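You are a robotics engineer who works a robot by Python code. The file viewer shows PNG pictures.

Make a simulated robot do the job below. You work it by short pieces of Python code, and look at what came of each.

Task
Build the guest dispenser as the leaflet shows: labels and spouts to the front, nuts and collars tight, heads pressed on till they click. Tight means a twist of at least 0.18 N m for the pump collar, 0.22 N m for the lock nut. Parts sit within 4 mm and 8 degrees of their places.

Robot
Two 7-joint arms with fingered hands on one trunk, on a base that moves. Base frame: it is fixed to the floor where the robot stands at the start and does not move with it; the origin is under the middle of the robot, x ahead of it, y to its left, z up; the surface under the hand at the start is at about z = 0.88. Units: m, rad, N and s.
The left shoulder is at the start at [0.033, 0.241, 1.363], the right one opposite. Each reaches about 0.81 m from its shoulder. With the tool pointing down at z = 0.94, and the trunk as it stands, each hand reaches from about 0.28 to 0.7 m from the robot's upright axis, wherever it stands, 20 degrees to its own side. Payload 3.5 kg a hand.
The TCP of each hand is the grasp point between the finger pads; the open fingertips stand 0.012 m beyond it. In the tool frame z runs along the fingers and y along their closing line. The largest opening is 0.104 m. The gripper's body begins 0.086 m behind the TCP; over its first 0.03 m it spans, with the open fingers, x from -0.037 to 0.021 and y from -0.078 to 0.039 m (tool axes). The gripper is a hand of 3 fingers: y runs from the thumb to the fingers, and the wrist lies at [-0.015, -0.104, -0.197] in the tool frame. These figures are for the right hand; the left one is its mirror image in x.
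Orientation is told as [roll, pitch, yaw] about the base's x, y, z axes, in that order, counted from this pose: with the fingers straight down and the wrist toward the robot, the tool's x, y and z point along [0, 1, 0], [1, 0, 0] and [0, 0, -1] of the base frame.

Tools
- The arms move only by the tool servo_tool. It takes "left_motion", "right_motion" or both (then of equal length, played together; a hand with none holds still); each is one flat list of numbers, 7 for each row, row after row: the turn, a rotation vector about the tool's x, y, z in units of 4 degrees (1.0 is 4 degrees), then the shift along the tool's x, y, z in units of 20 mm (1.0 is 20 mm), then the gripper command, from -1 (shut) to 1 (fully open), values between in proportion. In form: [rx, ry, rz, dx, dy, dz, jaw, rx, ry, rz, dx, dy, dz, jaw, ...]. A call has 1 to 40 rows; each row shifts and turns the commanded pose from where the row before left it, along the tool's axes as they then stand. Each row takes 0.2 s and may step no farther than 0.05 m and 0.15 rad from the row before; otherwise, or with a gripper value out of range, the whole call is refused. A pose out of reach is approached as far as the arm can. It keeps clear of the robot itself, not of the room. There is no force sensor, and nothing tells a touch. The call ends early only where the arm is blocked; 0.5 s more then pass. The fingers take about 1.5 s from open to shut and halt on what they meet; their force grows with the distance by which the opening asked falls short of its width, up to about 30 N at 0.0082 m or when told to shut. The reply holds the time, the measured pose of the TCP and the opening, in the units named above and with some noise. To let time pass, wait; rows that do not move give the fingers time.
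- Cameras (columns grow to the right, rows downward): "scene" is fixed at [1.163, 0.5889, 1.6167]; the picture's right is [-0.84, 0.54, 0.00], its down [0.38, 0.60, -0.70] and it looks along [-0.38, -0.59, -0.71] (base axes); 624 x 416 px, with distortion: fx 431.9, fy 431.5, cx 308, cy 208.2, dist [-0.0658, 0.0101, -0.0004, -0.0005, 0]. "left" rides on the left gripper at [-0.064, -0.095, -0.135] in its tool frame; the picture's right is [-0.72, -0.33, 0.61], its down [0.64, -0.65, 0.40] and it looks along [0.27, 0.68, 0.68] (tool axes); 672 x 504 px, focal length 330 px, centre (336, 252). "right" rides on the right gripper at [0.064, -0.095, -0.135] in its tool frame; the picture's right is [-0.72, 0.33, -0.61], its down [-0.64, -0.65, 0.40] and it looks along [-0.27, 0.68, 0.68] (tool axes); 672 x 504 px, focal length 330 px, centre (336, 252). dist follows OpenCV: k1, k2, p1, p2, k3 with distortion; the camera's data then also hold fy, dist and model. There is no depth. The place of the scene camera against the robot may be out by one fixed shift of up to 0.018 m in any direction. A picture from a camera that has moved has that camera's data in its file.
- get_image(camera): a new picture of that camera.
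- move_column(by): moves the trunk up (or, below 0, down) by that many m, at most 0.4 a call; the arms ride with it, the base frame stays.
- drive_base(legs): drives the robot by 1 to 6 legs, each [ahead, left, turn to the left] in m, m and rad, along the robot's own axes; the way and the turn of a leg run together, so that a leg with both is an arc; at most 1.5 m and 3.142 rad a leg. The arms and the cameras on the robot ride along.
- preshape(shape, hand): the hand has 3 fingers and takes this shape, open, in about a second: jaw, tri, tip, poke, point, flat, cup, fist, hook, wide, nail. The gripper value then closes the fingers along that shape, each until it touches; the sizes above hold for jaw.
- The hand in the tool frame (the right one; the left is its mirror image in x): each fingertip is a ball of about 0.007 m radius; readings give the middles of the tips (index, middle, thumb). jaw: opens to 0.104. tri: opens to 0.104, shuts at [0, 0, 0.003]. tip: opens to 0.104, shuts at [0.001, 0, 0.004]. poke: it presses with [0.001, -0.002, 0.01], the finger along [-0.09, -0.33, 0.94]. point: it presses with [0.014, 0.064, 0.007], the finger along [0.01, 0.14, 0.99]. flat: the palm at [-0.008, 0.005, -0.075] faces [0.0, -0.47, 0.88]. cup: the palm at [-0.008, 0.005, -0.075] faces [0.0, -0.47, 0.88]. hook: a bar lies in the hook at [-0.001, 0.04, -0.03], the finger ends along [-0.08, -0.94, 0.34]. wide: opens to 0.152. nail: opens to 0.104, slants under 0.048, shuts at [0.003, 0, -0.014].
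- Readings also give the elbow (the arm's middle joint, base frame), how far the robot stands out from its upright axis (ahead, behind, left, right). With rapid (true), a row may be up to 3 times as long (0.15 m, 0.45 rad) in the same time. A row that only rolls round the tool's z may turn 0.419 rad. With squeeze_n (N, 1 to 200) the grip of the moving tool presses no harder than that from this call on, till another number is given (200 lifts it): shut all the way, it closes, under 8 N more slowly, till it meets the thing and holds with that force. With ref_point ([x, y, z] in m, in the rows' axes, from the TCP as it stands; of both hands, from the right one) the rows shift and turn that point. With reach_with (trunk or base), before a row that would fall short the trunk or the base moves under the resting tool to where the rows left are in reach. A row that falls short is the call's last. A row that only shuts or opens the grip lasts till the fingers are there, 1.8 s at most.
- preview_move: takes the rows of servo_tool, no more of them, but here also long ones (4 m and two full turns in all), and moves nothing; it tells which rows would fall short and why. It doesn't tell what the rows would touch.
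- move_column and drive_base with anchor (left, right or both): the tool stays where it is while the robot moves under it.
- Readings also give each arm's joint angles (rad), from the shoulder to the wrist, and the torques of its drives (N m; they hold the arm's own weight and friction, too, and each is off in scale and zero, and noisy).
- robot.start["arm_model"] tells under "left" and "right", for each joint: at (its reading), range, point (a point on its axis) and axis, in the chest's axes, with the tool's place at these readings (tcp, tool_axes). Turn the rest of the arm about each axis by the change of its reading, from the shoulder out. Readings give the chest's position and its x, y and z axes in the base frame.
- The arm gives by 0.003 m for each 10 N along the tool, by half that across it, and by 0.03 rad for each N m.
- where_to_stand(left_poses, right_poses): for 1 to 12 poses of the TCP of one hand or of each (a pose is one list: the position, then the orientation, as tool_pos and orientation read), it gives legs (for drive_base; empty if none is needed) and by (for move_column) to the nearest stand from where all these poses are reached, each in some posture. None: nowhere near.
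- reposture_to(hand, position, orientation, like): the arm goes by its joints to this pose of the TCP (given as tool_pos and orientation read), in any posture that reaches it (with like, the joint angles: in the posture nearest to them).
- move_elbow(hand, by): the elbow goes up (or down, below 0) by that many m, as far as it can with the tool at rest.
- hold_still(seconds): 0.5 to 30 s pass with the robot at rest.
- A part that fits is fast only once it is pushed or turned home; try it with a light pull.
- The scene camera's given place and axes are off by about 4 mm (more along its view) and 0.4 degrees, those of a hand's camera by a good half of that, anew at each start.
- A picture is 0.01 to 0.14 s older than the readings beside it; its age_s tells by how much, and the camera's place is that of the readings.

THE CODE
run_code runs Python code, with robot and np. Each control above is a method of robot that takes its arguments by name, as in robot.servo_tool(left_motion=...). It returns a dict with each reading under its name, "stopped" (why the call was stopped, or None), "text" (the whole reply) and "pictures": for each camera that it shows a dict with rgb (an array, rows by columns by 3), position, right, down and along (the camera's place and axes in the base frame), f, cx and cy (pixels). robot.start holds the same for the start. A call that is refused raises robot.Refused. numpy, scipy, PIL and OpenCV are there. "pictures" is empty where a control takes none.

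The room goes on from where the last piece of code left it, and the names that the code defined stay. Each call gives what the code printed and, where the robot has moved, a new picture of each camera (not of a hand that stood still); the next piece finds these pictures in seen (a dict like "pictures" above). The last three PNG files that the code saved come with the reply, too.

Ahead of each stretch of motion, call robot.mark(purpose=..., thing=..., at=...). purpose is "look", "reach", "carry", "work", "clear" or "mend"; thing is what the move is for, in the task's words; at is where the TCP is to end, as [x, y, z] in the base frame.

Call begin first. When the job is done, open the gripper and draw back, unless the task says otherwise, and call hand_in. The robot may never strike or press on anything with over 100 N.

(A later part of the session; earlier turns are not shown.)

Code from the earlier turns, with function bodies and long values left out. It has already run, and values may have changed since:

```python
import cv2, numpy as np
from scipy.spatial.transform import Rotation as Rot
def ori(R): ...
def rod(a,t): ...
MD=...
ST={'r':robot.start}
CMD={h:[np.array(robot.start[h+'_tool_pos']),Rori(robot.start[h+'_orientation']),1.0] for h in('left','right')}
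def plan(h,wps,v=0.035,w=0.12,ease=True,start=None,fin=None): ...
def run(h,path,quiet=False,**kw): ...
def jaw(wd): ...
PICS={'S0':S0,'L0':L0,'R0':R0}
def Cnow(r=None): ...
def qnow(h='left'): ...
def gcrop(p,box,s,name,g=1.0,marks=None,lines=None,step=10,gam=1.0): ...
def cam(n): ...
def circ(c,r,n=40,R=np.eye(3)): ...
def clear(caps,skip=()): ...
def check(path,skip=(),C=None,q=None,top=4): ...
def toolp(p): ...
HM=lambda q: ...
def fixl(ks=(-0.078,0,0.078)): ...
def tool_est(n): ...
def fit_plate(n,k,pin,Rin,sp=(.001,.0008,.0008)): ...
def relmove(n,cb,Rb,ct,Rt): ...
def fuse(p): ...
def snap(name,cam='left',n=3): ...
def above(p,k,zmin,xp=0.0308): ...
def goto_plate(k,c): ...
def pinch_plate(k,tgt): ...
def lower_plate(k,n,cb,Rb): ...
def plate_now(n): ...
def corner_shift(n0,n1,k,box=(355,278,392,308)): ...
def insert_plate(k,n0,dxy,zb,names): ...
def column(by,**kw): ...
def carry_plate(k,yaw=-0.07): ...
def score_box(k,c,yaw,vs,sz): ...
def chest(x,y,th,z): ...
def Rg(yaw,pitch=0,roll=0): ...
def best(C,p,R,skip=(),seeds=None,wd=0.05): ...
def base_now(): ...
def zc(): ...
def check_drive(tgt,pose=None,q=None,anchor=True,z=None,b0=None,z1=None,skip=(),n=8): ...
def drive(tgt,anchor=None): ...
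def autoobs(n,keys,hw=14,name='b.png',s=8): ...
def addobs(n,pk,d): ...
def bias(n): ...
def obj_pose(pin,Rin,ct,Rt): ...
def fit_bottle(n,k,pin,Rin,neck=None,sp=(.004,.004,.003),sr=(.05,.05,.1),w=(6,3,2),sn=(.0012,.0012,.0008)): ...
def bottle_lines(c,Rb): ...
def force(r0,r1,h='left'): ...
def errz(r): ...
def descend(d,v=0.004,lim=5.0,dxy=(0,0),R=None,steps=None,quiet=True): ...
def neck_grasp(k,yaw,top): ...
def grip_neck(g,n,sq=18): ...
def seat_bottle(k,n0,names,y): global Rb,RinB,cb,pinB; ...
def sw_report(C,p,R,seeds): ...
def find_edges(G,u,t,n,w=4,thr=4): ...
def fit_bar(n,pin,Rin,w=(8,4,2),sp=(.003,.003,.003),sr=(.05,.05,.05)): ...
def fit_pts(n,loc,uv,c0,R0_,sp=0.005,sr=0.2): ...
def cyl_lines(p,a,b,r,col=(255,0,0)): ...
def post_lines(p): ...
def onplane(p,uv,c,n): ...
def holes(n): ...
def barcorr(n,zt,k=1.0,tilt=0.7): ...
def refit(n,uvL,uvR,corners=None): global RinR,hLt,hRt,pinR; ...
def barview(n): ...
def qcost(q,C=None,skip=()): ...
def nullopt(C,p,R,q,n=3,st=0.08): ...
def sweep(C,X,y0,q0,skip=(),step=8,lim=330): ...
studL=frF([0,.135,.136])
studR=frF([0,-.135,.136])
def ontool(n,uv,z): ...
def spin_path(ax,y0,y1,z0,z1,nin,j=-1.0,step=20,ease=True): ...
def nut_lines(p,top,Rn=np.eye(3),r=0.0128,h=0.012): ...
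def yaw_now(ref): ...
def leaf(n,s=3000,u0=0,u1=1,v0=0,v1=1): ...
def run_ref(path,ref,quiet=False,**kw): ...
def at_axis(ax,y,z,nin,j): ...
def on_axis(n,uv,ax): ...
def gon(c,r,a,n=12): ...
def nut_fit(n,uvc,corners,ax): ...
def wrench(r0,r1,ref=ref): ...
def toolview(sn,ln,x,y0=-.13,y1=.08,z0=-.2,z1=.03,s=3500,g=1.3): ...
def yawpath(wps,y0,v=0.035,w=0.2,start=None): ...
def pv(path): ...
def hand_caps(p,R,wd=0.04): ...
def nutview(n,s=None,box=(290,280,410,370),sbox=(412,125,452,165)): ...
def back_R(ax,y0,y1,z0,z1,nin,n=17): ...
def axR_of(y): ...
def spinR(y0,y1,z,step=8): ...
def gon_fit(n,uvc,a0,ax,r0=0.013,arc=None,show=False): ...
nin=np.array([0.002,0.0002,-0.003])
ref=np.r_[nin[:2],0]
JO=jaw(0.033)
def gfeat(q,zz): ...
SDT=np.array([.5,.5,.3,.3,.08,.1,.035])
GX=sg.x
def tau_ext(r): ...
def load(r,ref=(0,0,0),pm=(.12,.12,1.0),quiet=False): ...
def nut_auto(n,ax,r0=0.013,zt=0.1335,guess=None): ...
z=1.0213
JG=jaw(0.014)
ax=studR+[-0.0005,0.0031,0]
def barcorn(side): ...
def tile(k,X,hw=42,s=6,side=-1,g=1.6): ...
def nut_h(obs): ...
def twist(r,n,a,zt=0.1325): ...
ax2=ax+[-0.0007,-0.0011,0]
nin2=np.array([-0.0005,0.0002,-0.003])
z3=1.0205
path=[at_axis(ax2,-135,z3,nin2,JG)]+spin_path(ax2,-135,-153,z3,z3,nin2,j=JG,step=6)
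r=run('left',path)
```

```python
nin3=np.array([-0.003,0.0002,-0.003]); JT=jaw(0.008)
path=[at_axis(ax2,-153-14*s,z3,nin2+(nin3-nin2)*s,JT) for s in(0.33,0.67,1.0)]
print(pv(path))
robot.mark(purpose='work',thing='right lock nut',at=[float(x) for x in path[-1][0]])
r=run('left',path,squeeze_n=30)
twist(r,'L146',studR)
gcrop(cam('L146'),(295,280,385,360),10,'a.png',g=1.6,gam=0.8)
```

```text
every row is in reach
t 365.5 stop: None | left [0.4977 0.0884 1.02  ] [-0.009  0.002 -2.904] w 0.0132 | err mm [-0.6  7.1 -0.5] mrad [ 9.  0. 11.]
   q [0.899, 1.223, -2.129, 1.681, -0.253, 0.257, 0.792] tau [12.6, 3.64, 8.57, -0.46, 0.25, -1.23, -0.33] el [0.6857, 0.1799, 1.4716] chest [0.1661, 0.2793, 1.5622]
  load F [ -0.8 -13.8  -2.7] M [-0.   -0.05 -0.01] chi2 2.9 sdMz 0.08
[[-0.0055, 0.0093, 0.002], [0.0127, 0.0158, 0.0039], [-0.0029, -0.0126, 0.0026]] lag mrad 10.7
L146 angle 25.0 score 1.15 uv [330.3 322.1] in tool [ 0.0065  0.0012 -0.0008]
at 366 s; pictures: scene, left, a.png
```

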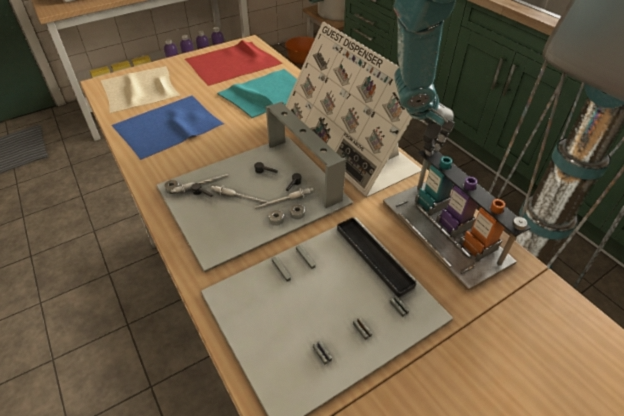

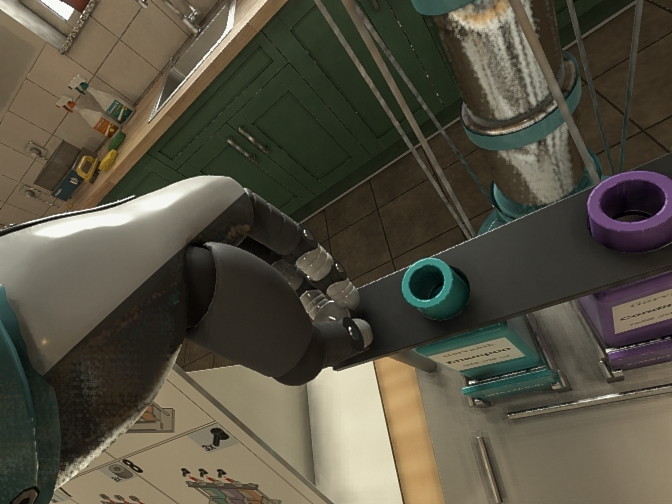

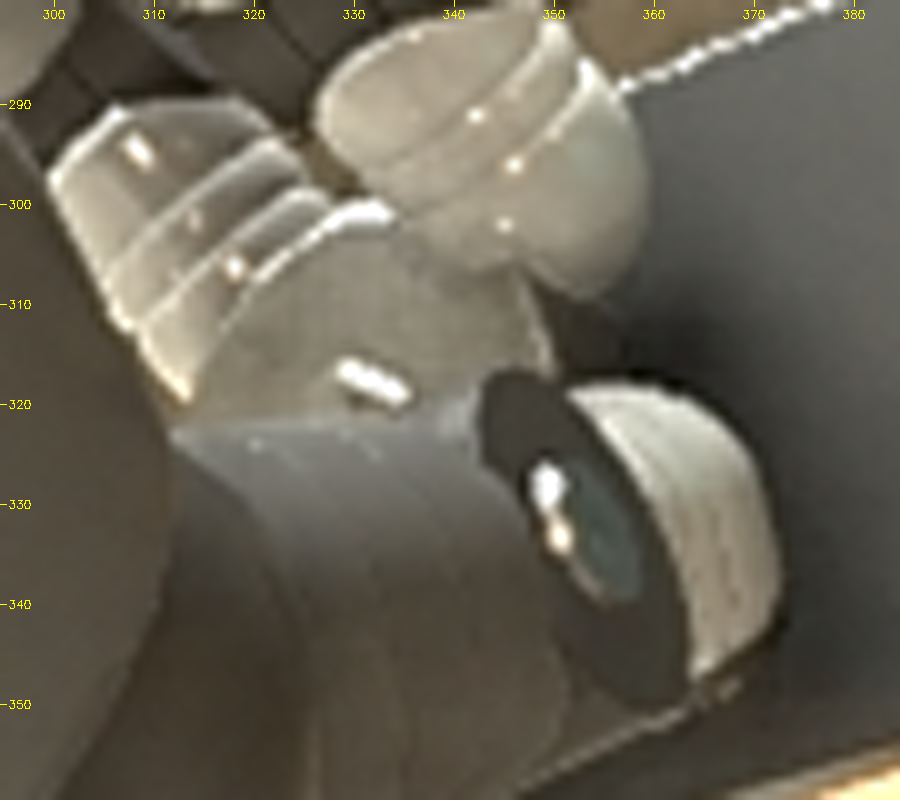

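```python
rs=[robot.get_image(camera='left') for i in range(4)]
for x in rs: print({k:v for k,v in x.items() if k not in('pictures','text')})
print(rs[0]['text'])
print(SDT)
```

```text
{'stopped': None, 'taken': ''}
{'stopped': None, 'taken': ''}
{'stopped': None, 'taken': ''}
{'stopped': None, 'taken': ''}
taken
[0.5   0.5   0.3   0.3   0.08  0.1   0.035]
at 366 s; pictures: none, as the robot has not moved
```

```python
for k in ['L82','L83','L84','L85','L86','L87','L88','L89','L90','L91','L92','L93','L94','L141','L143','L145','L146']:
    p=PICS[k]; t,R=toolp(cam(k)); a=studL if int(k[1:])<100 else studR
    print(k,'yaw',round(np.degrees(ori(R)[2])),'z',round(t[2],4),'cmdz',round(p['cmd'][0][2],4),'err',np.round(R.T@(p['tool'][0]-p['cmd'][0])*1e3,1),'tips',np.round(p['tips']*1e3,1).tolist())
x=robot.preview_move(left_motion=[0,0,0,0,0,0,JT]); print({k:v for k,v in x.items() if k not in('pictures','text')})
print(robot.start.keys())
```

```text
L82 yaw -82 z 1.0228 cmdz 1.0183 err [-0.7 -0.4 -4.3] tips [[-6.3, 13.6, 2.5], [10.4, 16.4, 2.8], [0.8, -15.9, 3.3]]
L83 yaw 138 z 1.0218 cmdz 1.0183 err [-1.8  0.9 -3.6] tips [[-6.3, 12.9, 3.1], [10.8, 17.2, 3.8], [0.8, -15.0, 2.4]]
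L84 yaw -18 z 1.0223 cmdz 1.0183 err [-0.1  0.8 -4. ] tips [[-4.6, 13.4, 3.6], [11.3, 15.8, 3.0], [-1.0, -15.7, 1.9]]
L85 yaw -18 z 1.0237 cmdz 1.0248 err [ 0.3 -0.   1.2] tips [[-4.6, 13.4, 3.6], [11.4, 16.4, 3.0], [0.0, -14.7, 2.3]]
L86 yaw -147 z 1.0213 cmdz 1.0212 err [-2.6 -4.5 -0.2] tips [[-5.6, 24.2, 4.8], [10.3, 24.0, 3.9], [-0.1, -25.0, 3.0]]
L87 yaw -147 z 1.0208 cmdz 1.0214 err [-0.7 -0.4  0.5] tips [[-8.1, 13.2, 2.7], [10.5, 17.6, 4.2], [-1.0, -16.1, 2.5]]
L88 yaw 138 z 1.0194 cmdz 1.0199 err [-1.9 -0.6 -0. ] tips [[-6.2, 12.7, 3.9], [11.3, 15.6, 4.1], [-0.1, -13.9, 1.9]]
L89 yaw -20 z 1.0204 cmdz 1.0194 err [-2.7  0.6 -0.3] tips [[-6.2, 12.6, 3.2], [11.7, 16.9, 2.8], [0.2, -13.5, 2.3]]
L90 yaw -160 z 1.0202 cmdz 1.0198 err [ 0.8 -0.6  0.1] tips [[-5.9, 23.9, 4.3], [11.1, 24.6, 3.6], [-0.3, -25.3, 3.4]]
L91 yaw 95 z 1.0199 cmdz 1.018 err [-0.7 -0.8 -2.2] tips [[-5.5, 14.0, 3.8], [11.2, 16.4, 4.0], [0.4, -16.2, 2.4]]
L92 yaw 51 z 1.0203 cmdz 1.018 err [ 2.6 -0.4 -2.6] tips [[-2.9, 18.1, 4.4], [11.3, 14.7, 3.2], [-4.8, -15.1, 2.9]]
L93 yaw 41 z 1.02 cmdz 1.0185 err [ 2.7  0.9 -2.1] tips [[-2.6, 20.4, 5.6], [11.3, 14.7, 3.2], [-2.1, -16.9, 2.5]]
L94 yaw 40 z 1.0194 cmdz 1.0185 err [-1.   0.1 -0.2] tips [[-5.5, 25.1, 4.1], [11.1, 23.7, 4.0], [-1.8, -26.7, 3.1]]
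L141 yaw 150 z 1.0222 cmdz 1.0215 err [-0.  -2.1 -1.5] tips [[-6.6, 12.4, 2.5], [11.1, 15.7, 2.9], [-3.4, -15.3, 1.8]]
L143 yaw -162 z 1.0204 cmdz 1.02 err [-0.3 -0.1 -0.6] tips [[-7.2, 11.8, 3.0], [11.1, 15.7, 3.0], [-4.8, -13.5, 1.2]]
L145 yaw -152 z 1.0208 cmdz 1.0205 err [0.5 0.5 0.1] tips [[-5.4, 13.9, 3.6], [10.7, 13.9, 3.2], [-3.1, -16.7, 3.1]]
L146 yaw -166 z 1.0204 cmdz 1.0205 err [-7.  -1.1  0.6] tips [[-5.5, 9.3, 2.0], [12.7, 15.8, 3.9], [-2.9, -12.6, 2.6]]
{'stopped': None, 'every row is in reach': '', 'left fingertips at the last pose, as now bent (base frame)': [[0.488, 0.084, 1.019], [0.485, 0.063, 1.017], [0.51, 0.086, 1.019]]}
dict_keys(['stopped', 'text', 'time_s', 'left_tool_pos', 'left_orientation', 'left_grip_width', 'left_shape', 'left_fingertips', 'left_joint angles', 'left_joint torques', 'left_elbow', 'right_tool_pos', 'right_orientation', 'right_grip_width', 'right_shape', 'right_fingertips', 'right_joint angles', 'right_joint torques', 'right_elbow', 'trunk travel left (down, up)', 'robot x, y, heading', 'stands out', 'chest position', 'chest axes', 'pictures', 'arm_model'])
at 366 s; pictures: scene
```

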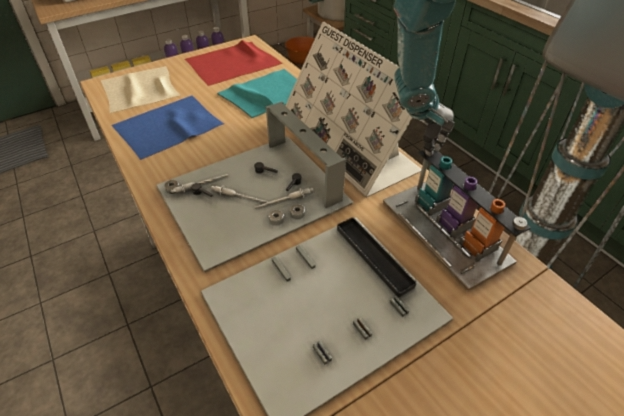

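```python
nin4=np.array([-0.0035,0.0002,-0.003]); z4=1.0213
path=[at_axis(ax2,-167,z3,nin3,JO),at_axis(ax2,-160,z4+0.001,nin4,JO),at_axis(ax2,-160,z4,nin4,JO)]
print(pv(path))
robot.mark(purpose='mend',thing='right lock nut',at=[float(x) for x in path[-1][0]])
r=run('left',path)
twist(r,'L147',studR)
def reads(n=4):
    rs=[ST['r']]+[robot.hold_still(seconds=0.5) for i in range(n)]; ST['r']=rs[-1]
    m=dict(rs[-1])
    for k in('left_joint torques','left_joint angles','left_tool_pos','left_fingertips','chest position'): m[k]=np.mean([x[k] for x in rs],0)
    m['left_orientation']=ori(Rot.from_matrix([Rg(x['left_orientation'][2],x['left_orientation'][1],x['left_orientation'][0]) for x in rs]).mean().as_matrix())
    m['all']=rs; return m
m0=reads(4); print(np.array([x['left_joint torques'] for x in m0['all']])); print(np.array([x['left_orientation'] for x in m0['all']]),m0['left_orientation']); load(m0,ref)
```

```text
every row is in reach
t 367.3 stop: None | left [0.4978 0.0807 1.0224] [-0.002  0.002 -2.792] w 0.0334 | err mm [-1.  -0.2  1.1] mrad [ 3. -1.  1.]
   q [0.815, 1.253, -2.028, 1.709, -0.171, 0.194, 0.77] tau [5.16, 6.35, 2.46, 1.6, 0.04, 0.53, 0.08] el [0.6883, 0.1881, 1.4715] chest [0.1678, 0.278, 1.5609]
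  load F [0.7 0.2 1.7] M [-0.01 -0.05 -0.01] chi2 1.9 sdMz 0.08
[[-0.0055, 0.0233, 0.0041], [0.0107, 0.0233, 0.0031], [-0.0001, -0.0252, 0.0027]] lag mrad 0.5
L147 angle 24.2 score 0.36 uv [345.3 315.7] in tool [-0.0021 -0.      0.0016]
[[5.16 6.35 2.46 1.6  0.04 0.53 0.08]
 [4.56 5.97 2.46 1.32 0.14 0.63 0.08]
 [4.66 5.67 2.42 1.35 0.13 0.61 0.09]
 [4.73 5.69 2.46 1.37 0.13 0.61 0.08]
 [4.61 5.83 2.38 1.34 0.14 0.61 0.09]]
[[-0.002  0.002 -2.792]
 [-0.002  0.    -2.792]
 [-0.002  0.002 -2.792]
 [-0.002  0.    -2.792]
 [-0.002  0.    -2.792]] [-0.002   0.0008 -2.792 ]
  load F [0.2 0.1 0.5] M [-0.01 -0.   -0.  ] chi2 0.0 sdMz 0.08
at 369 s; pictures: scene, left
```

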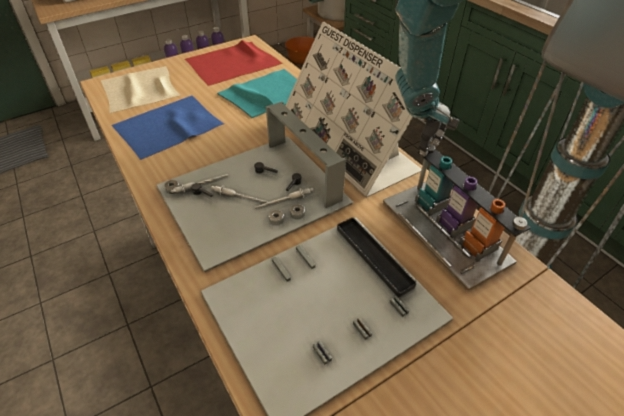

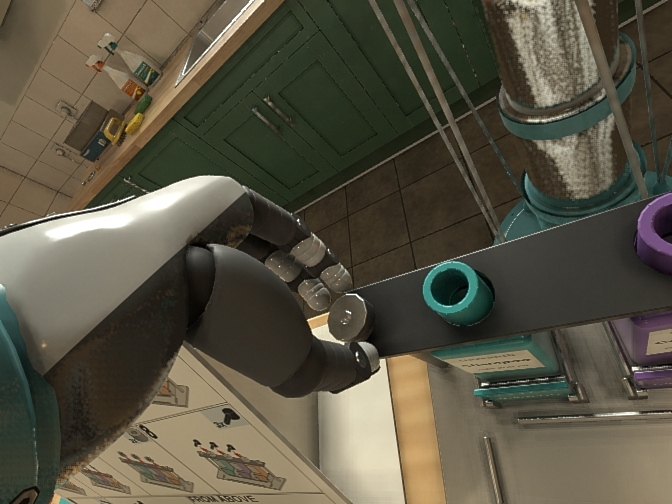

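```python
z4=1.0200; nin4=np.array([-0.004,0.0002,-0.003])
path=[at_axis(ax2,-160,z4,nin4,JO),at_axis(ax2,-160,z4,nin4,JG)]+spin_path(ax2,-160,-182,z4,z4,nin4,j=JG,step=7.5,ease=False)
print(pv(path))
robot.mark(purpose='work',thing='right lock nut',at=[float(x) for x in path[-1][0]])
r=run('left',path)
twist(r,'L148',studR)
def settled(n=2):
    out=None
    for i in range(n):
        r=robot.hold_still(seconds=0.5); ST['r']=r; out=load2(r)
    print('  tips',r['left_fingertips'],'w',r['left_grip_width']); return r
def load2(r,ref_=None,pm=(.12,.12,1.0)):
    global SDT
    s=SDT.copy(); SDT=np.array([.2,.2,.12,.12,.03,.04,.012])
    try: return load(r,ref if ref_ is None else ref_,pm)
    finally: SDT=s
ref=np.array([-0.003,0,0.003]); settled(2)
gcrop(cam('L148'),(300,280,390,360),10,'a.png',g=1.6,gam=0.8)
```

```text
every row is in reach
t 371.4 stop: None | left [0.4987 0.0778 1.0196] [-0.002  0.007  3.119] w 0.0163 | err mm [ 1.2 -2.4 -0.4] mrad [ 2. -7. 12.]
   q [1.054, 1.152, -2.253, 1.628, -0.489, 0.394, 0.887] tau [5.08, 2.82, 1.86, 2.82, 0.24, 1.31, 0.1] el [0.673, 0.151, 1.4739] chest [0.1678, 0.2776, 1.5602]
  load F [-2.9  2.2  0.6] M [-0.01 -0.01 -0.11] chi2 0.2 sdMz 0.07
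[[-0.0052, 0.0154, 0.0045], [0.0111, 0.009, 0.0018], [-0.0041, -0.0167, 0.0029]] lag mrad 12.3
L148 angle 23.0 score 0.91 uv [345.7 311.2] in tool [-0.0047  0.0001 -0.0012]
  load F [-3.4  0.6 -1.6] M [-0.04 -0.   -0.1 ] chi2 0.1 sdMz 0.05
  load F [-2.7  0.  -1.1] M [-0.03  0.16 -0.14] chi2 4.3 sdMz 0.05
  tips [[-0.0056, 0.0163, 0.0036], [0.0114, 0.0111, 0.0035], [-0.0005, -0.0178, 0.0033]] w 0.017
at 372 s; pictures: scene, left, a.png
```

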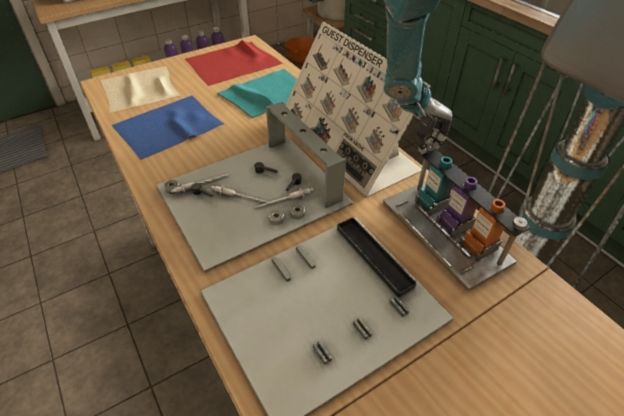

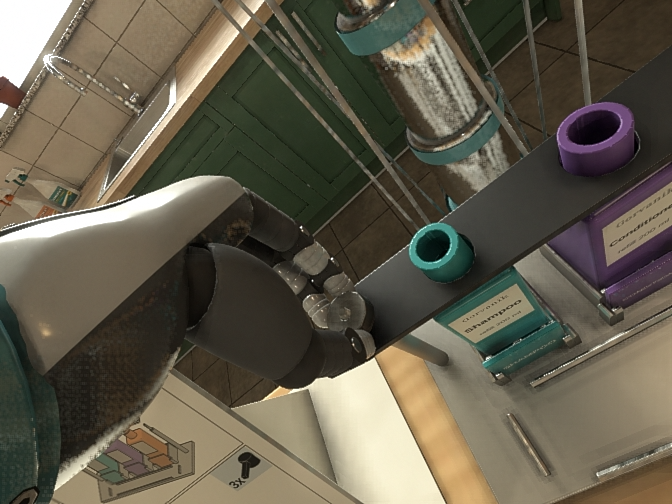

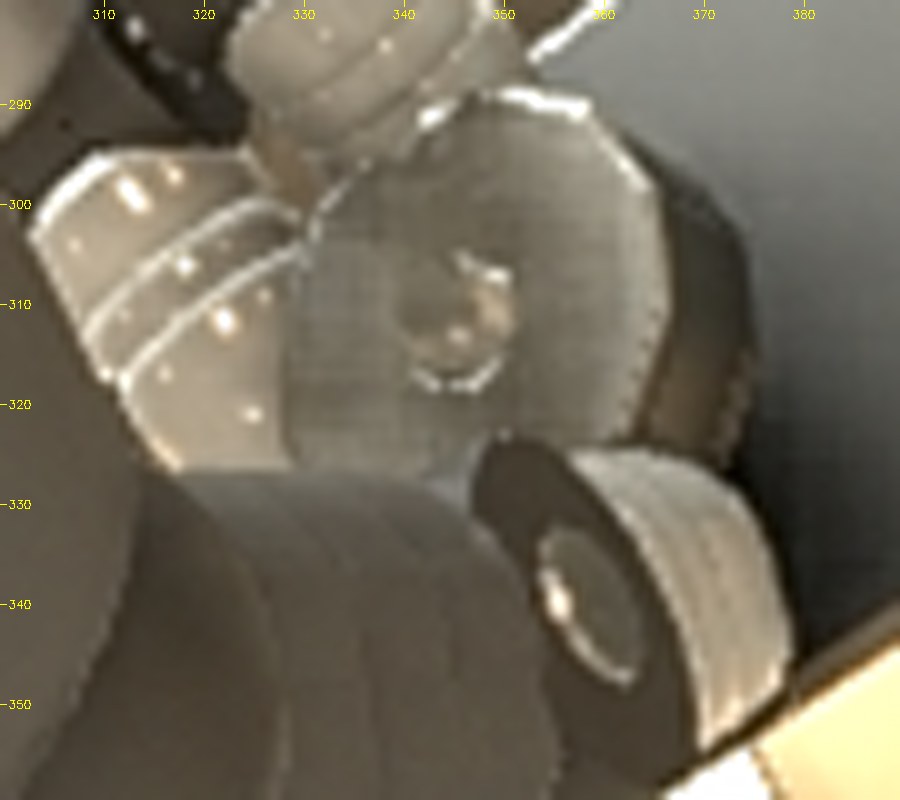

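```python
snap('S79','scene',10)
a=PICS['S78']['f32'].mean(2); b=PICS['S79']['f32'].mean(2)
def shift(a,b,box):
    x0,y0,x1,y1=box; A=a[y0:y1,x0:x1].astype(np.float32); B=b[y0:y1,x0:x1].astype(np.float32)
    w=np.eye(2,3,dtype=np.float32); cc,w=cv2.findTransformECC(A,B,w,cv2.MOTION_TRANSLATION,(3,100,1e-6),None,1); return np.round(w[:,2],2),round(cc,3)
for nm,box in(('base corner',(455,255,505,295)),('bottles',(440,190,505,250)),('tray',(330,215,420,300))): print(nm,shift(a,b,box))
ks=sorted([k for k in PICS if k[0]=='S' and k[1:].isdigit()],key=lambda k:int(k[1:]))
for k in ks[:3]+ks[-14::3]:
    A=(PICS[k]['f32'] if 'f32' in PICS[k] else PICS[k]['rgb']).astype(np.float32).mean(2)
    try: print(k,shift(A,b,(455,262,500,292)))
    except Exception as e: print(k,'-')
```

```text
base corner (array([-0.01, -0.03], dtype=float32), 0.998)
bottles (array([-0.05, -0.02], dtype=float32), 0.993)
tray (array([0.01, 0.  ], dtype=float32), 1.0)
S0 (array([0.15, 0.12], dtype=float32), 0.827)
S1 (array([0.16, 0.12], dtype=float32), 0.828)
S2 (array([-0.06, -0.07], dtype=float32), 0.518)
S66 (array([-0.04, -0.02], dtype=float32), 0.993)
S69 (array([-0.05, -0.  ], dtype=float32), 0.997)
S72 (array([-0.02, -0.01], dtype=float32), 0.997)
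S75 (array([ 0.01, -0.01], dtype=float32), 0.997)
S78 (array([-0.05, -0.  ], dtype=float32), 0.997)
at 372 s; pictures: none, as the robot has not moved
```

```python
nin5=np.array([-0.0068,0.0002,-0.003]); z5=1.0203
path=[at_axis(ax2,-182,z5,nin4,JO),at_axis(ax2,-173,z5+0.0015,nin5,JO),at_axis(ax2,-164,z5+0.001,nin5,JO),at_axis(ax2,-164,z5,nin5,JO)]
print(pv(path))
robot.mark(purpose='mend',thing='right lock nut',at=[float(x) for x in path[-1][0]])
r=run('left',path,rapid=True)
ref=np.array([-0.007,0,0.003])
twist(r,'L149',studR)
```

```text
every row is in reach
t 374.5 stop: None | left [0.4999 0.0756 1.0209] [-0.003  0.001 -2.854] w 0.0326 | err mm [ 0.4 -2.1  0.6] mrad [ 3. -0.  8.]
   q [0.873, 1.237, -2.073, 1.688, -0.286, 0.237, 0.855] tau [4.42, 5.5, 2.65, 1.15, 0.14, 0.68, 0.03] el [0.6856, 0.1807, 1.47] chest [0.1674, 0.2775, 1.5595]
  load F [0.2 0.2 0.6] M [-0.01  0.04 -0.06] chi2 3.3 sdMz 0.07
[[-0.0059, 0.024, 0.0039], [0.0109, 0.0228, 0.0037], [-0.0002, -0.0252, 0.0036]] lag mrad 8.3
L149 angle 24.0 score 0.34 uv [349.2 309.9] in tool [-0.0066 -0.0003 -0.0007]
at 374 s; pictures: scene, left
```

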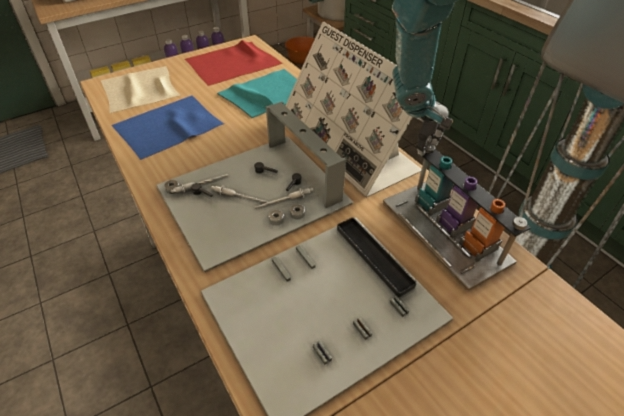

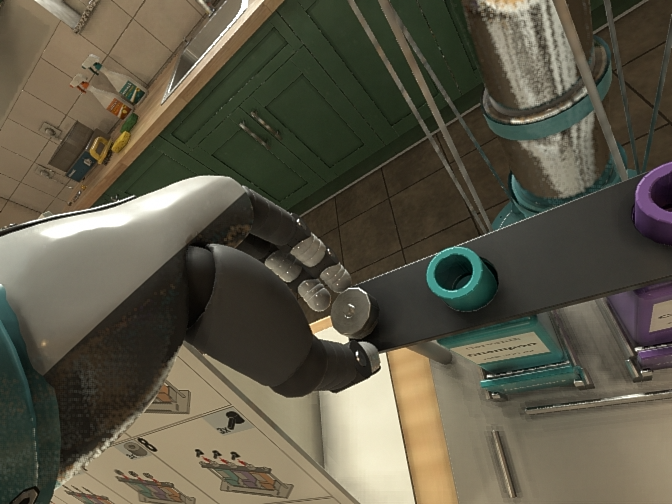

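```python
def nx(x): return np.array([x,0.0002,-0.003])
path=[at_axis(ax2,-164,z5,nin5,JG)]+[at_axis(ax2,-164-22*s,z5,nx(-0.0068+0.008*s),j) for s,j in((0.2,jaw(0.008)),(0.45,-1),(0.75,-1),(1,-1))]
print(pv(path))
robot.mark(purpose='work',thing='right lock nut',at=[float(x) for x in path[-1][0]])
r=run('left',path,squeeze_n=30)
twist(r,'L150',studR); settled(2)
gcrop(cam('L150'),(300,275,390,355),10,'a.png',g=1.6,gam=0.8)
```

```text
every row is in reach
t 376.6 stop: None | left [0.5001 0.076  1.0222] [0.007 0.006 3.051] w 0.0147 | err mm [ 2.4 -9.3  1.9] mrad [-8. -5. 14.]
   q [1.025, 1.147, -2.208, 1.607, -0.572, 0.436, 0.902] tau [0.44, 3.34, -1.65, 3.56, 0.27, 2.92, 0.55] el [0.6731, 0.1528, 1.4697] chest [0.1676, 0.2757, 1.5622]
  load F [-2.4 10.4  1.7] M [ 0.09  0.02 -0.02] chi2 5.5 sdMz 0.07
[[-0.0008, 0.0175, 0.0043], [0.0115, 0.0057, -0.0011], [-0.0018, -0.0142, 0.0032]] lag mrad 14.1
L150 angle 17.1 score 1.09 uv [345.  307.7] in tool [-0.0044  0.0032  0.0003]
  load F [-2.6  9.2  0.2] M [ 0.21  0.15 -0.1 ] chi2 10.3 sdMz 0.04
  load F [-3.   9.8  1.3] M [-0.11  0.13 -0.01] chi2 4.9 sdMz 0.04
  tips [[-0.0007, 0.0175, 0.004], [0.0115, 0.0057, -0.0011], [-0.0013, -0.0134, 0.0016]] w 0.0146
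at 378 s; pictures: scene, left, a.png
```

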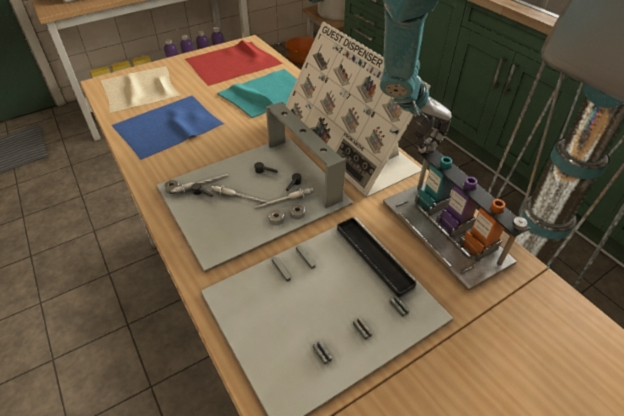

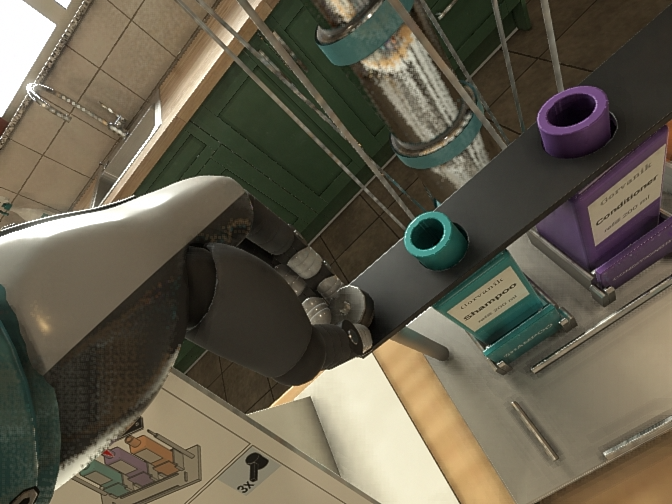

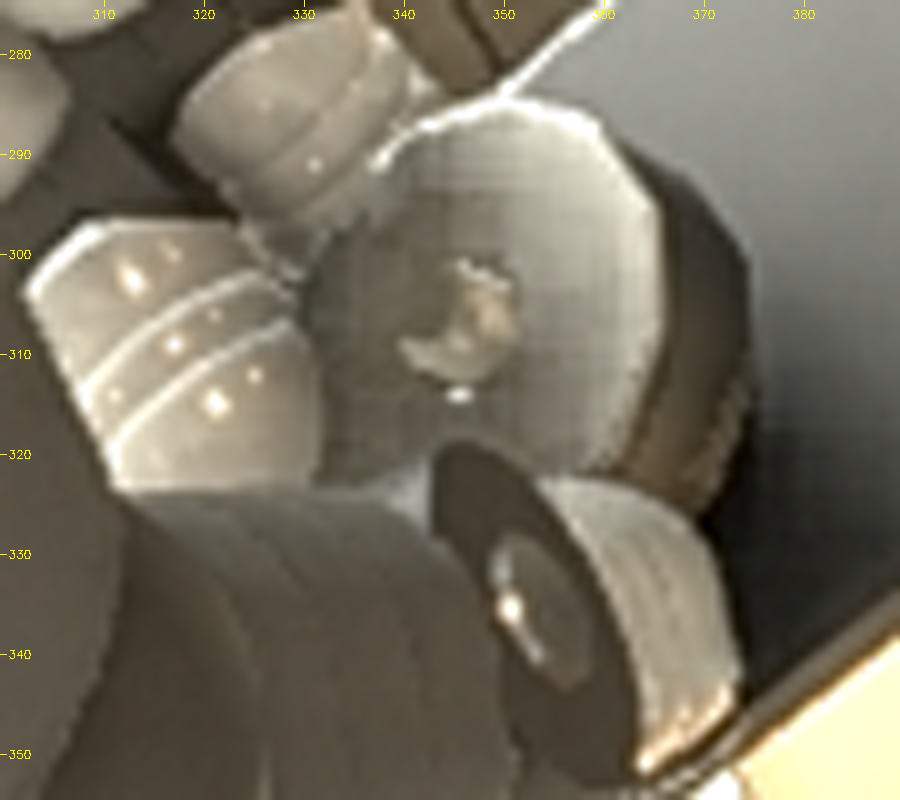

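```python
def Rt(yaw,beta): return Rg(np.radians(yaw))@rod([0,1,0],np.radians(beta))
print(Rt(-180,60))
C=Cnow(); print(C[0]); print(MD['left']['rg'])
pn=np.r_[studR[:2],1.017]
for beta in (60,45,-45,-60):
    for yaw in range(-270,90,30):
        R=Rt(yaw,beta); p=pn-R@np.array([-0.001,0,0.004]); b=best(C,p,R,seeds=[qnow(),np.array([-0.4,0.24,-0.25,1.9,-0.5,-1.6,1.9]),np.array([0.1,0.7,0,1.5,0.2,-1.0,0.5]),np.array([0.3,1.1,-0.6,1.2,0.8,-0.8,-1.0])])
        cl=clear(hand_caps(p,R,0.034),('postR',))[0]
        if cl[0]>-0.005: print(beta,yaw,cl,b)
```

```text
[[ 0.    -1.     0.   ]
 [-0.5   -0.    -0.866]
 [ 0.866  0.    -0.5  ]]
[0.1676 0.2756 1.562 ]
[[-1.1519  2.9671]
 [-0.4014  2.5656]
 [-2.5656  2.5656]
 [ 0.0349  2.4   ]
 [-2.8623  2.8623]
 [-2.0071  2.0071]
 [-3.002   3.002 ]]
60 -270 (0.001, 'mid2', 'bT') (0.24, array([ 0.65,  0.71, -1.79,  0.54, -0.65,  1.66, -0.98]), (0.057, 'fore', 'beam'))
60 -240 (0.0, 'idx', 'bT') (0.59, array([ 0.45,  0.97, -1.63,  0.89, -0.31,  1.35, -0.86]), (0.074, 'fore', 'beam'))
60 -210 (-0.0, 'idx', 'bT') (0.72, array([ 0.07,  1.1 , -1.35,  1.2 ,  0.1 ,  1.01, -0.96]), (0.09, 'wrist', 'bT'))
60 -180 (0.011, 'th', 'bT') (0.41, array([-0.7 ,  0.77, -0.27,  1.45, -0.19,  0.69, -0.77]), (0.051, 'wrist', 'bP'))
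60 -90 (0.005, 'th', 'bT') (0.67, array([-0.46,  0.28, -0.6 ,  1.61, -1.28, -1.33,  0.77]), (0.098, 'wrist', 'bT'))
60 -60 (0.014, 'mid', 'leaflet') (0.26, array([-0.2 ,  0.15, -0.58,  1.44, -1.03, -1.74,  0.85]), (0.092, 'wrist', 'leaflet'))
60 -30 (-0.003, 'mid', 'leaflet') (0.07, array([ 0.02,  0.  , -0.33,  1.18, -0.9 , -1.94,  0.98]), (0.06, 'wrist', 'leaflet'))
45 -270 (0.001, 'mid2', 'bT') (0.46, array([ 0.8 ,  0.91, -1.9 ,  1.05, -0.79,  1.32, -0.58]), (0.058, 'wrist', 'leaflet'))
45 -240 (0.009, 'idx', 'bT') (0.68, array([ 0.61,  1.1 , -1.76,  1.21, -0.47,  1.05, -0.52]), (0.085, 'wrist', 'leaflet'))
45 -210 (0.012, 'idx', 'bT') (0.81, array([ 0.24,  1.22, -1.49,  1.43, -0.04,  0.73, -0.63]), (0.101, 'wrist', 'bT'))
45 -180 (0.019, 'th', 'bT') (0.58, array([-0.57,  1.08, -0.6 ,  1.63,  0.18,  0.42, -0.76]), (0.082, 'wrist', 'bP'))
45 -150 (0.004, 'th', 'bT') (0.52, array([-0.26,  1.11, -1.18,  1.79, -1.45, -0.76,  1.26]), (0.065, 'wrist', 'bP'))
45 -120 (-0.002, 'th', 'bT') (0.63, array([-0.33,  0.89, -1.05,  1.86, -1.05, -1.11,  1.03]), (0.079, 'wrist', 'bP'))
45 -90 (0.007, 'th', 'bT') (0.61, array([-0.54,  0.39, -0.52,  1.83, -1.03, -1.18,  0.78]), (0.1, 'wrist', 'bT'))
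45 -60 (0.006, 'mid', 'leaflet') (0.42, array([-0.34,  0.22, -0.49,  1.7 , -0.91, -1.59,  0.88]), (0.073, 'wrist', 'leaflet'))
-45 -90 (-0.002, 'mid', 'leaflet') (0.74, array([ 0.25,  1.18, -1.67,  1.37,  0.88,  0.73,  0.98]), (0.092, 'wrist', 'bT'))
-45 -60 (-0.003, 'th', 'bT') (0.46, array([-0.11,  1.14, -1.37,  1.59,  1.6 ,  0.84,  0.48]), (0.057, 'wrist', 'bP'))
-45 -30 (0.006, 'th', 'bT') (0.34, array([-0.31,  0.97, -1.17,  1.73,  2.05,  1.15,  0.22]), (0.043, 'wrist', 'bP'))
-45 0 (0.016, 'mid2', 'bT') (0.1, array([-0.75,  0.17, -0.2 ,  1.76, -1.26, -0.88,  2.91]), (0.068, 'wrist', 'bP'))
-60 -90 (-0.001, 'mid', 'leaflet') (0.69, array([ 0.28,  1.  , -1.79,  0.99,  0.77,  1.11,  1.34]), (0.088, 'wrist', 'bT'))
-60 -30 (-0.002, 'th', 'bT') (0.09, array([-0.25,  0.88, -1.29,  1.48,  1.78,  1.25,  0.64]), (0.011, 'wrist', 'bP'))
-60 0 (0.01, 'mid', 'bT') (0.04, array([-0.68, -0.36,  0.38,  1.53,  0.44,  0.42,  0.88]), (0.041, 'wrist', 'bP'))
at 378 s; pictures: none, as the robot has not moved
```

```python
p0=at_axis(ax2,-186,z5,nx(-0.006),JO)
R1=Rt(-178,25); p1=np.r_[studR[:2]+[0,0.012],1.055]
path=[p0]+plan('left',[(p0[0]+[0,0,0.018],p0[1],jaw(0.04)),(p1,R1,jaw(0.06))],v=0.02,w=0.13,start=p0)
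print(pv(path),len(path)); check(path,skip=('postR',))
robot.mark(purpose='mend',thing='right lock nut',at=[float(x) for x in path[-1][0]])
r=run('left',path)
r=robot.preshape(shape='tip',hand='left'); ST['r']=r; CMD['left'][2]=1.0; print(r['left_fingertips'],r['left_grip_width'],r['left_tool_pos'])
snap('L151'); snap('S80','scene',6); nut_auto('L151',studR,zt=0.1325)
gcrop(cam('S80'),(390,80,490,180),9,'a.png',g=1.5,gam=0.8)
```

```text
every row is in reach 7
  clearance [((0.015, 1), ('palm2', 'leaflet')), ((0.033, 1), ('body', 'leaflet')), ((0.033, 2), ('mid', 'leaflet')), ((0.035, 1), ('th', 'leaflet'))] q end [-0.11  1.4  -1.12  1.89  0.29  0.18 -0.4 ]
t 379.7 stop: None | left [0.498  0.0925 1.0557] [ 0.437  0.003 -3.099] w 0.0582 | err mm [-0.6 -1.7  0.7] mrad [-1. -3.  8.]
   q [-0.119, 1.403, -1.107, 1.904, 0.302, 0.164, -0.398] tau [1.72, 8.51, 2.2, 1.72, 0.1, 0.84, 0.06] el [0.7039, 0.2632, 1.4847] chest [0.1676, 0.277, 1.5616]
[[0.0007, 0.0573, 0.0019], [0.0089, -0.004, -0.0416], [-0.0002, -0.0588, 0.002]] 0.099 [0.498, 0.0929, 1.0556]
L151 angle 16.0 score 0.35 uv [382.8 328.2] in tool [-0.0049  0.0004  0.0366]
at 381 s; pictures: scene, left, a.png
```

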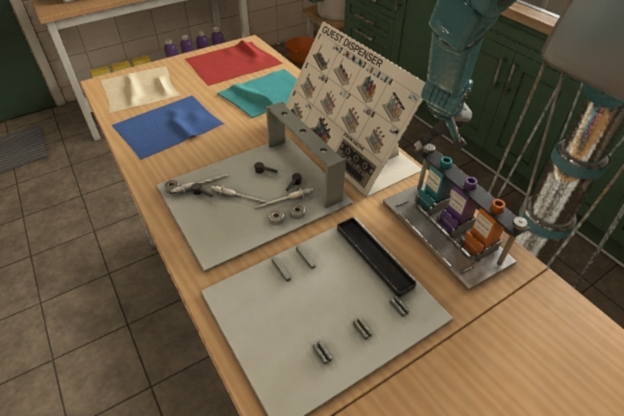

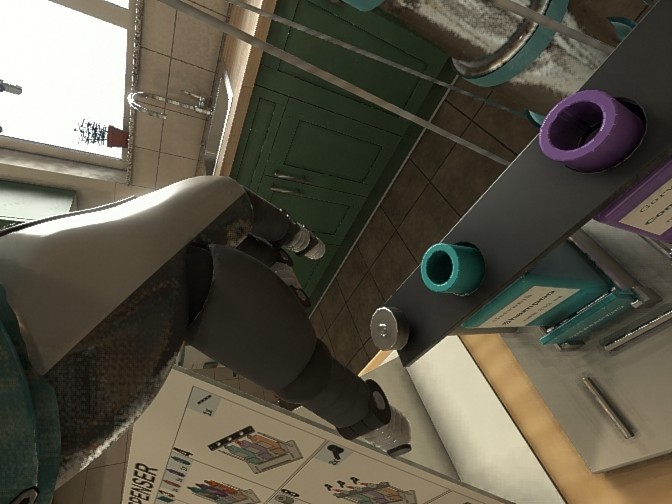

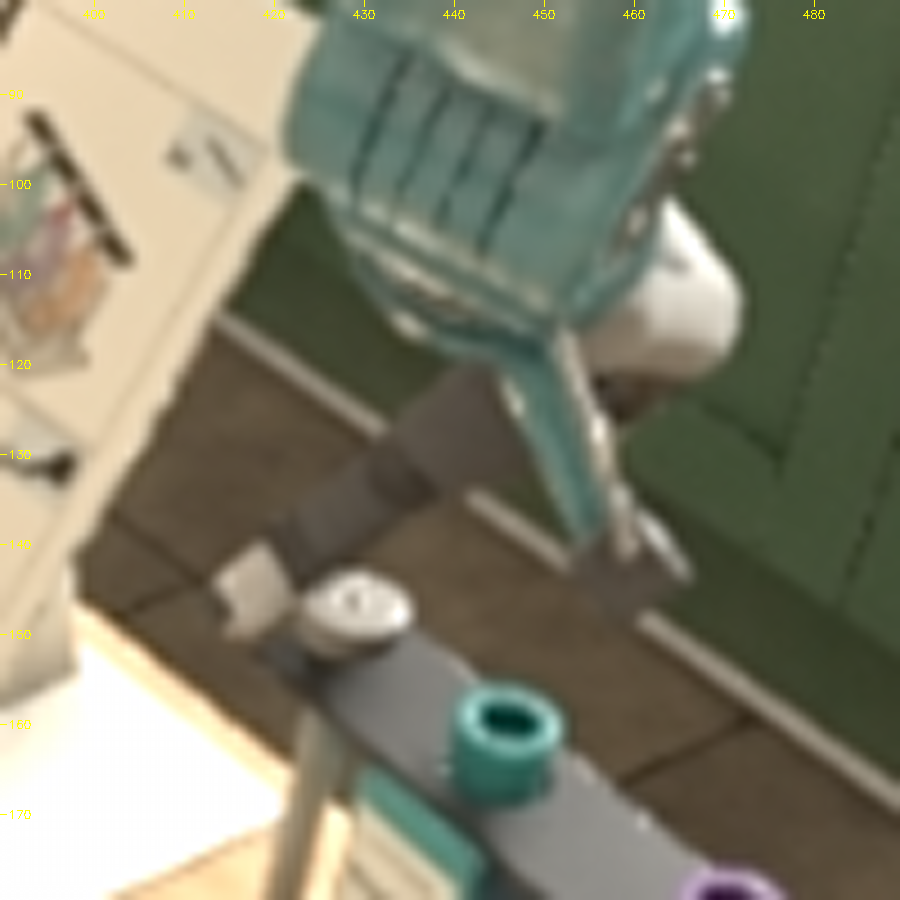

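```python
pin=np.array([0.0003,0,0.0035])
def at_t(c,yaw,beta,j,pin_=None):
    R=Rt(yaw,beta); return (np.array(c,float)-R@(pin if pin_ is None else pin_),R,j)
cR=np.r_[studR[:2],1.0178]+[0.0003,0.0018,-0.0003]
g=at_t(cR,-170,55,jaw(0.036))
path=plan('left',[(g[0]+[0,0.004,0.018],Rt(-172,50),jaw(0.045)),g],v=0.012,w=0.12)
print(pv(path),len(path)); check(path,skip=('postR',)); 
tw=[at_t(cR,-170-s,55,-1) for s in(7,14,21,28)]; check(path+tw,skip=('postR',)); print(pv(path+tw))
robot.mark(purpose='reach',thing='right lock nut',at=[float(x) for x in path[-1][0]])
r=run('left',path)
ref=pin.copy()
twist(r,'L152',studR); settled(1)
gcrop(cam('L152'),(285,265,395,365),9,'a.png',g=1.6,gam=0.8)
```

```text
every row is in reach 7
  clearance [((0.007, 7), ('th', 'bT')), ((0.026, 7), ('idx', 'bT')), ((0.03, 7), ('cam', 'bO')), ((0.03, 7), ('cam', 'bP'))] q end [-0.67  0.92 -0.52  1.58  0.5   0.53 -1.21]
  clearance [((0.005, 11), ('idx', 'bT')), ((0.007, 7), ('th', 'bT')), ((0.025, 11), ('mid2', 'bT')), ((0.026, 10), ('palm', 'bT'))] q end [-0.27  1.11 -0.94  1.38  0.07  0.78 -0.86]
every row is in reach
t 382.6 stop: None | left [0.4992 0.0874 1.0196] [ 0.957  0.002 -2.963] w 0.0348 | err mm [0.8 0.4 0.3] mrad [ 3. -1.  4.]
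   q [-0.658, 0.937, -0.555, 1.593, 0.571, 0.534, -1.262] tau [-2.09, 5.97, 1.85, 2.5, 0.1, 0.86, 0.09] el [0.6444, 0.3646, 1.3923] chest [0.1667, 0.2781, 1.5603]
  load F [ -6.3   0.4 -16.3] M [0.7  0.69 2.1 ] chi2 169.0 sdMz 0.15
[[0.0, 0.0245, 0.0045], [0.0088, -0.0041, -0.0469], [-0.0008, -0.0274, 0.0023]] lag mrad 4.1
L152 angle 17.9 score 1.37 uv [337.8 322.6] in tool [0.007  0.0041 0.008 ]
  load F [ -1.3   0.1 -10.1] M [2.02 1.36 0.47] chi2 263.0 sdMz 0.08
  tips [[0.0, 0.0245, 0.0045], [0.0088, -0.0041, -0.0469], [-0.0008, -0.0274, 0.0023]] w 0.0343
at 383 s; pictures: scene, left, a.png
```

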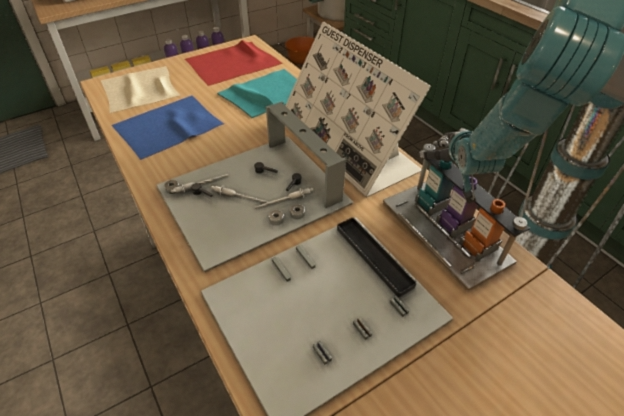

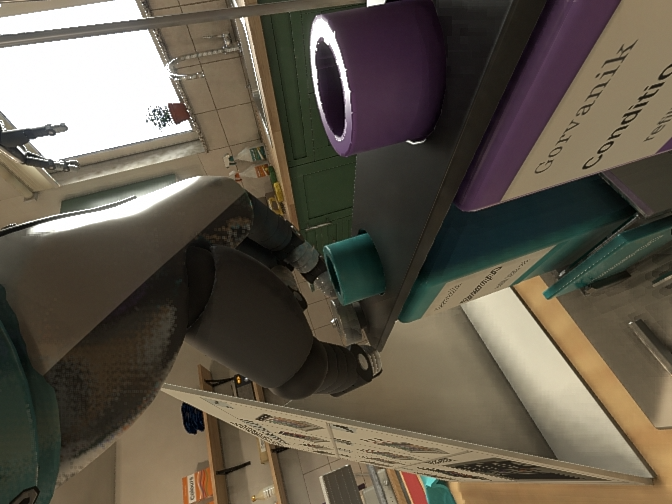

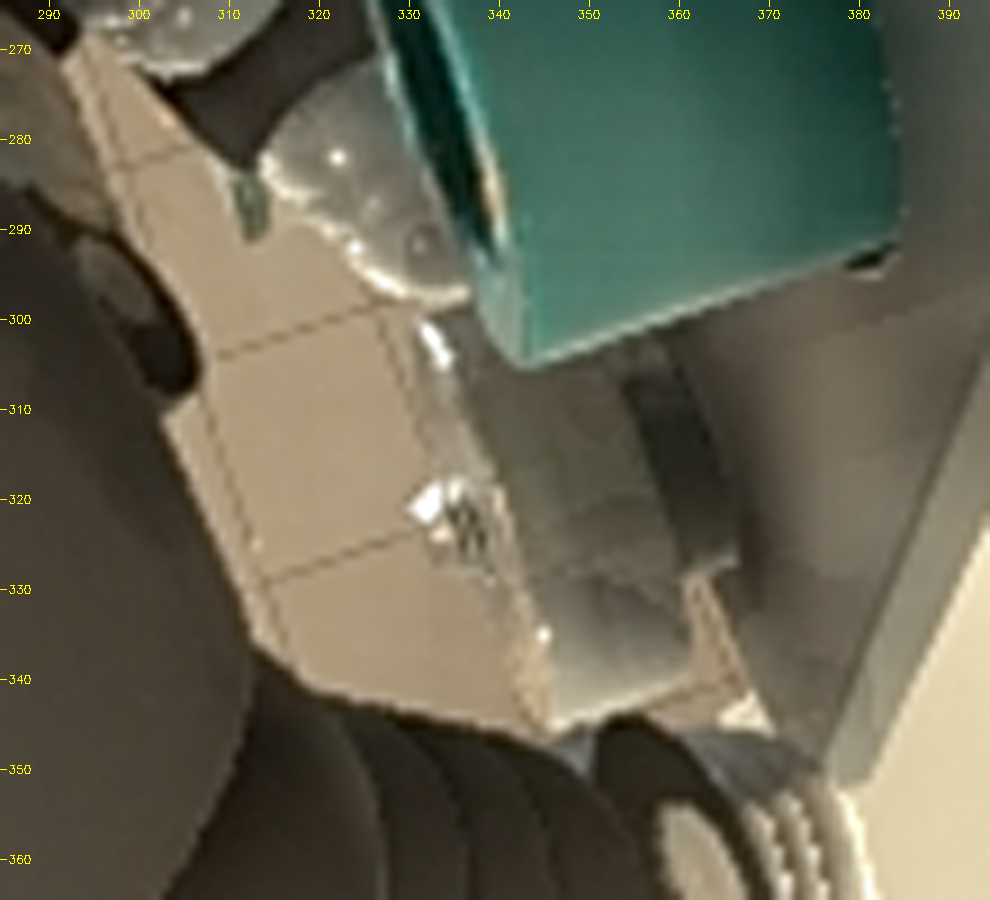

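```python
p=cam('L152'); t,R=toolp(p); X=on_axis('L152',(337.6,322.4),studR); print(X,'in tool',R.T@(X-t))
def ball(p,c,r=0.007):
    v=c-p['position']; v/=np.linalg.norm(v); a=np.cross(v,[0,0,1.]); a/=np.linalg.norm(a); b=np.cross(v,a); th=np.linspace(0,2*np.pi,30)
    return c+r*(np.outer(np.cos(th),a)+np.outer(np.sin(th),b))
tips=np.array(ST['r']['left_fingertips'])
ls=[circ(X,0.013),circ(X-[0,0,0.009],0.013),(circ(X-[0,0,0.014],0.007),(255,0,0))]+[(ball(p,t+R@x),(0,255,255)) for x in tips[[0,2]]]
print([np.round(t+R@x,4) for x in tips])
gcrop(p,(295,265,405,385),8,'a.png',g=1.6,gam=0.8,lines=ls)
print(GX)
```

```text
[0.499 0.082 1.022] in tool [0.0045 0.0009 0.0031]
[array([0.4755, 0.0793, 1.0174]), array([0.497 , 0.1208, 1.0542]), array([0.5262, 0.0907, 1.0181])]
[  2.4707 -30.2761  31.942   -0.1383 -10.0545  -8.2401  -0.0398  -0.6001   0.1562  -0.1974  -0.0186   0.1589   0.0045   1.0286   0.9927   0.9911   0.9832
   1.0133   0.9955   0.9941]
at 383 s; pictures: a.png
```

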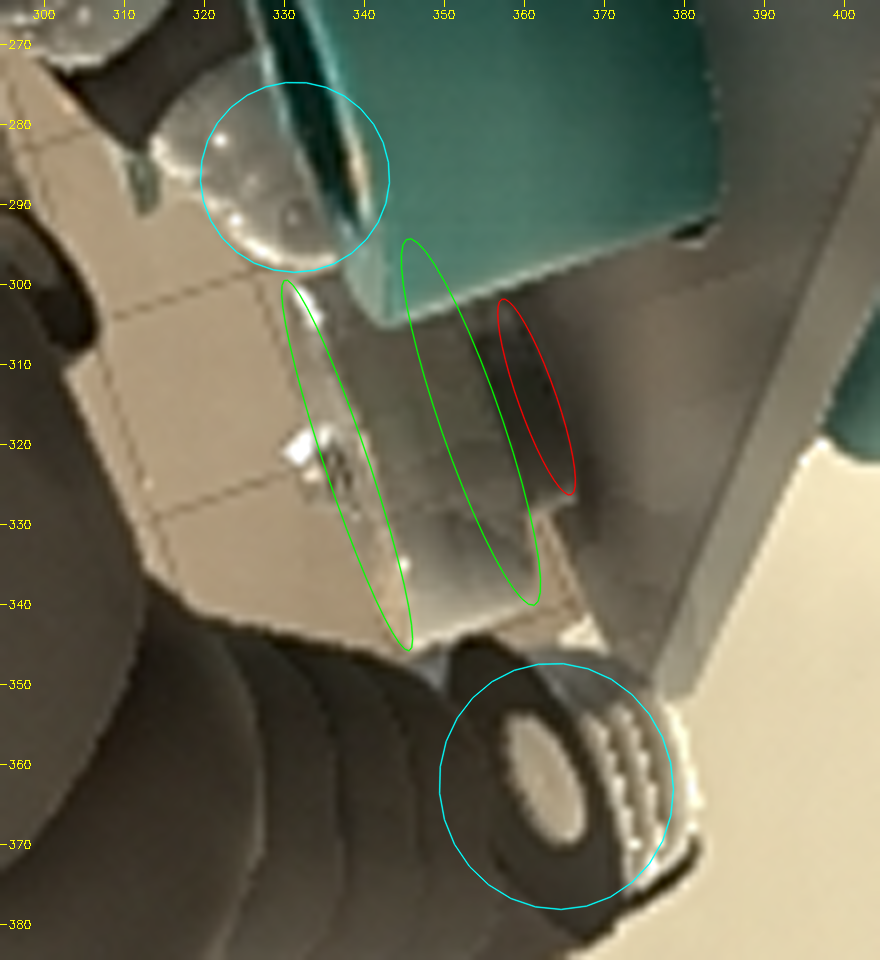

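```python
FREE=[ST['r']]
cR=cR+[-0.0005,-0.0026,0]
path=[at_t(cR,-170,55,jaw(0.034)),at_t(cR,-170,55,-1)]+[at_t(cR,-170-s,55,-1) for s in(5.5,11,16.5,22)]
print(pv(path))
robot.mark(purpose='work',thing='right lock nut',at=[float(x) for x in path[-1][0]])
r=run('left',path,squeeze_n=30); print(r['left_fingertips'])
rA=[r]+[robot.hold_still(seconds=0.5) for i in range(2)]; ST['r']=rA[-1]
for x in rA: print(x['left_joint torques'],x['left_orientation'],x['left_fingertips'],x['left_grip_width'])
snap('L153'); p=cam('L153'); t,R=toolp(p); tips=np.array(ST['r']['left_fingertips'])
ls=[circ(X,0.013),circ(X-[0,0,0.009],0.013)]+[(ball(p,t+R@x),(0,255,255)) for x in tips[[0,2]]]
gcrop(p,(295,265,405,385),8,'a.png',g=1.6,gam=0.8,lines=ls)
```

```text
every row is in reach
t 385.4 stop: None | left [0.4965 0.0705 1.0207] [0.967 0.001 2.946] w 0.0146 | err mm [ -2.5 -13.8   1.4] mrad [-7.  0. 14.]
   q [-0.321, 1.101, -0.887, 1.44, 0.209, 0.705, -0.935] tau [-9.04, 9.93, -5.35, -1.75, -1.17, -0.55, 0.64] el [0.6653, 0.2955, 1.4062] chest [0.1661, 0.2737, 1.5598]
[[-0.0014, 0.0091, 0.0023], [0.0091, -0.0033, -0.0575], [0.0005, -0.011, 0.0009]]
[-9.04, 9.93, -5.35, -1.75, -1.17, -0.55, 0.64] [0.967, 0.001, 2.946] [[-0.0014, 0.0091, 0.0023], [0.0091, -0.0033, -0.0575], [0.0005, -0.011, 0.0009]] 0.0146
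[-8.78, 13.82, -3.32, -5.64, -0.44, -2.71, 0.5] [0.973, -0.009, 2.941] [[-0.0018, 0.0045, 0.0024], [0.0101, -0.002, -0.0588], [0.0038, 0.0037, -0.0037]] 0.0057
[-8.53, 14.01, -2.95, -6.36, -0.24, -3.19, 0.51] [0.975, -0.011, 2.939] [[-0.0023, 0.0026, 0.002], [0.0101, -0.002, -0.0588], [0.0052, 0.0044, -0.0042]] 0.0023
at 386 s; pictures: scene, left, a.png
```

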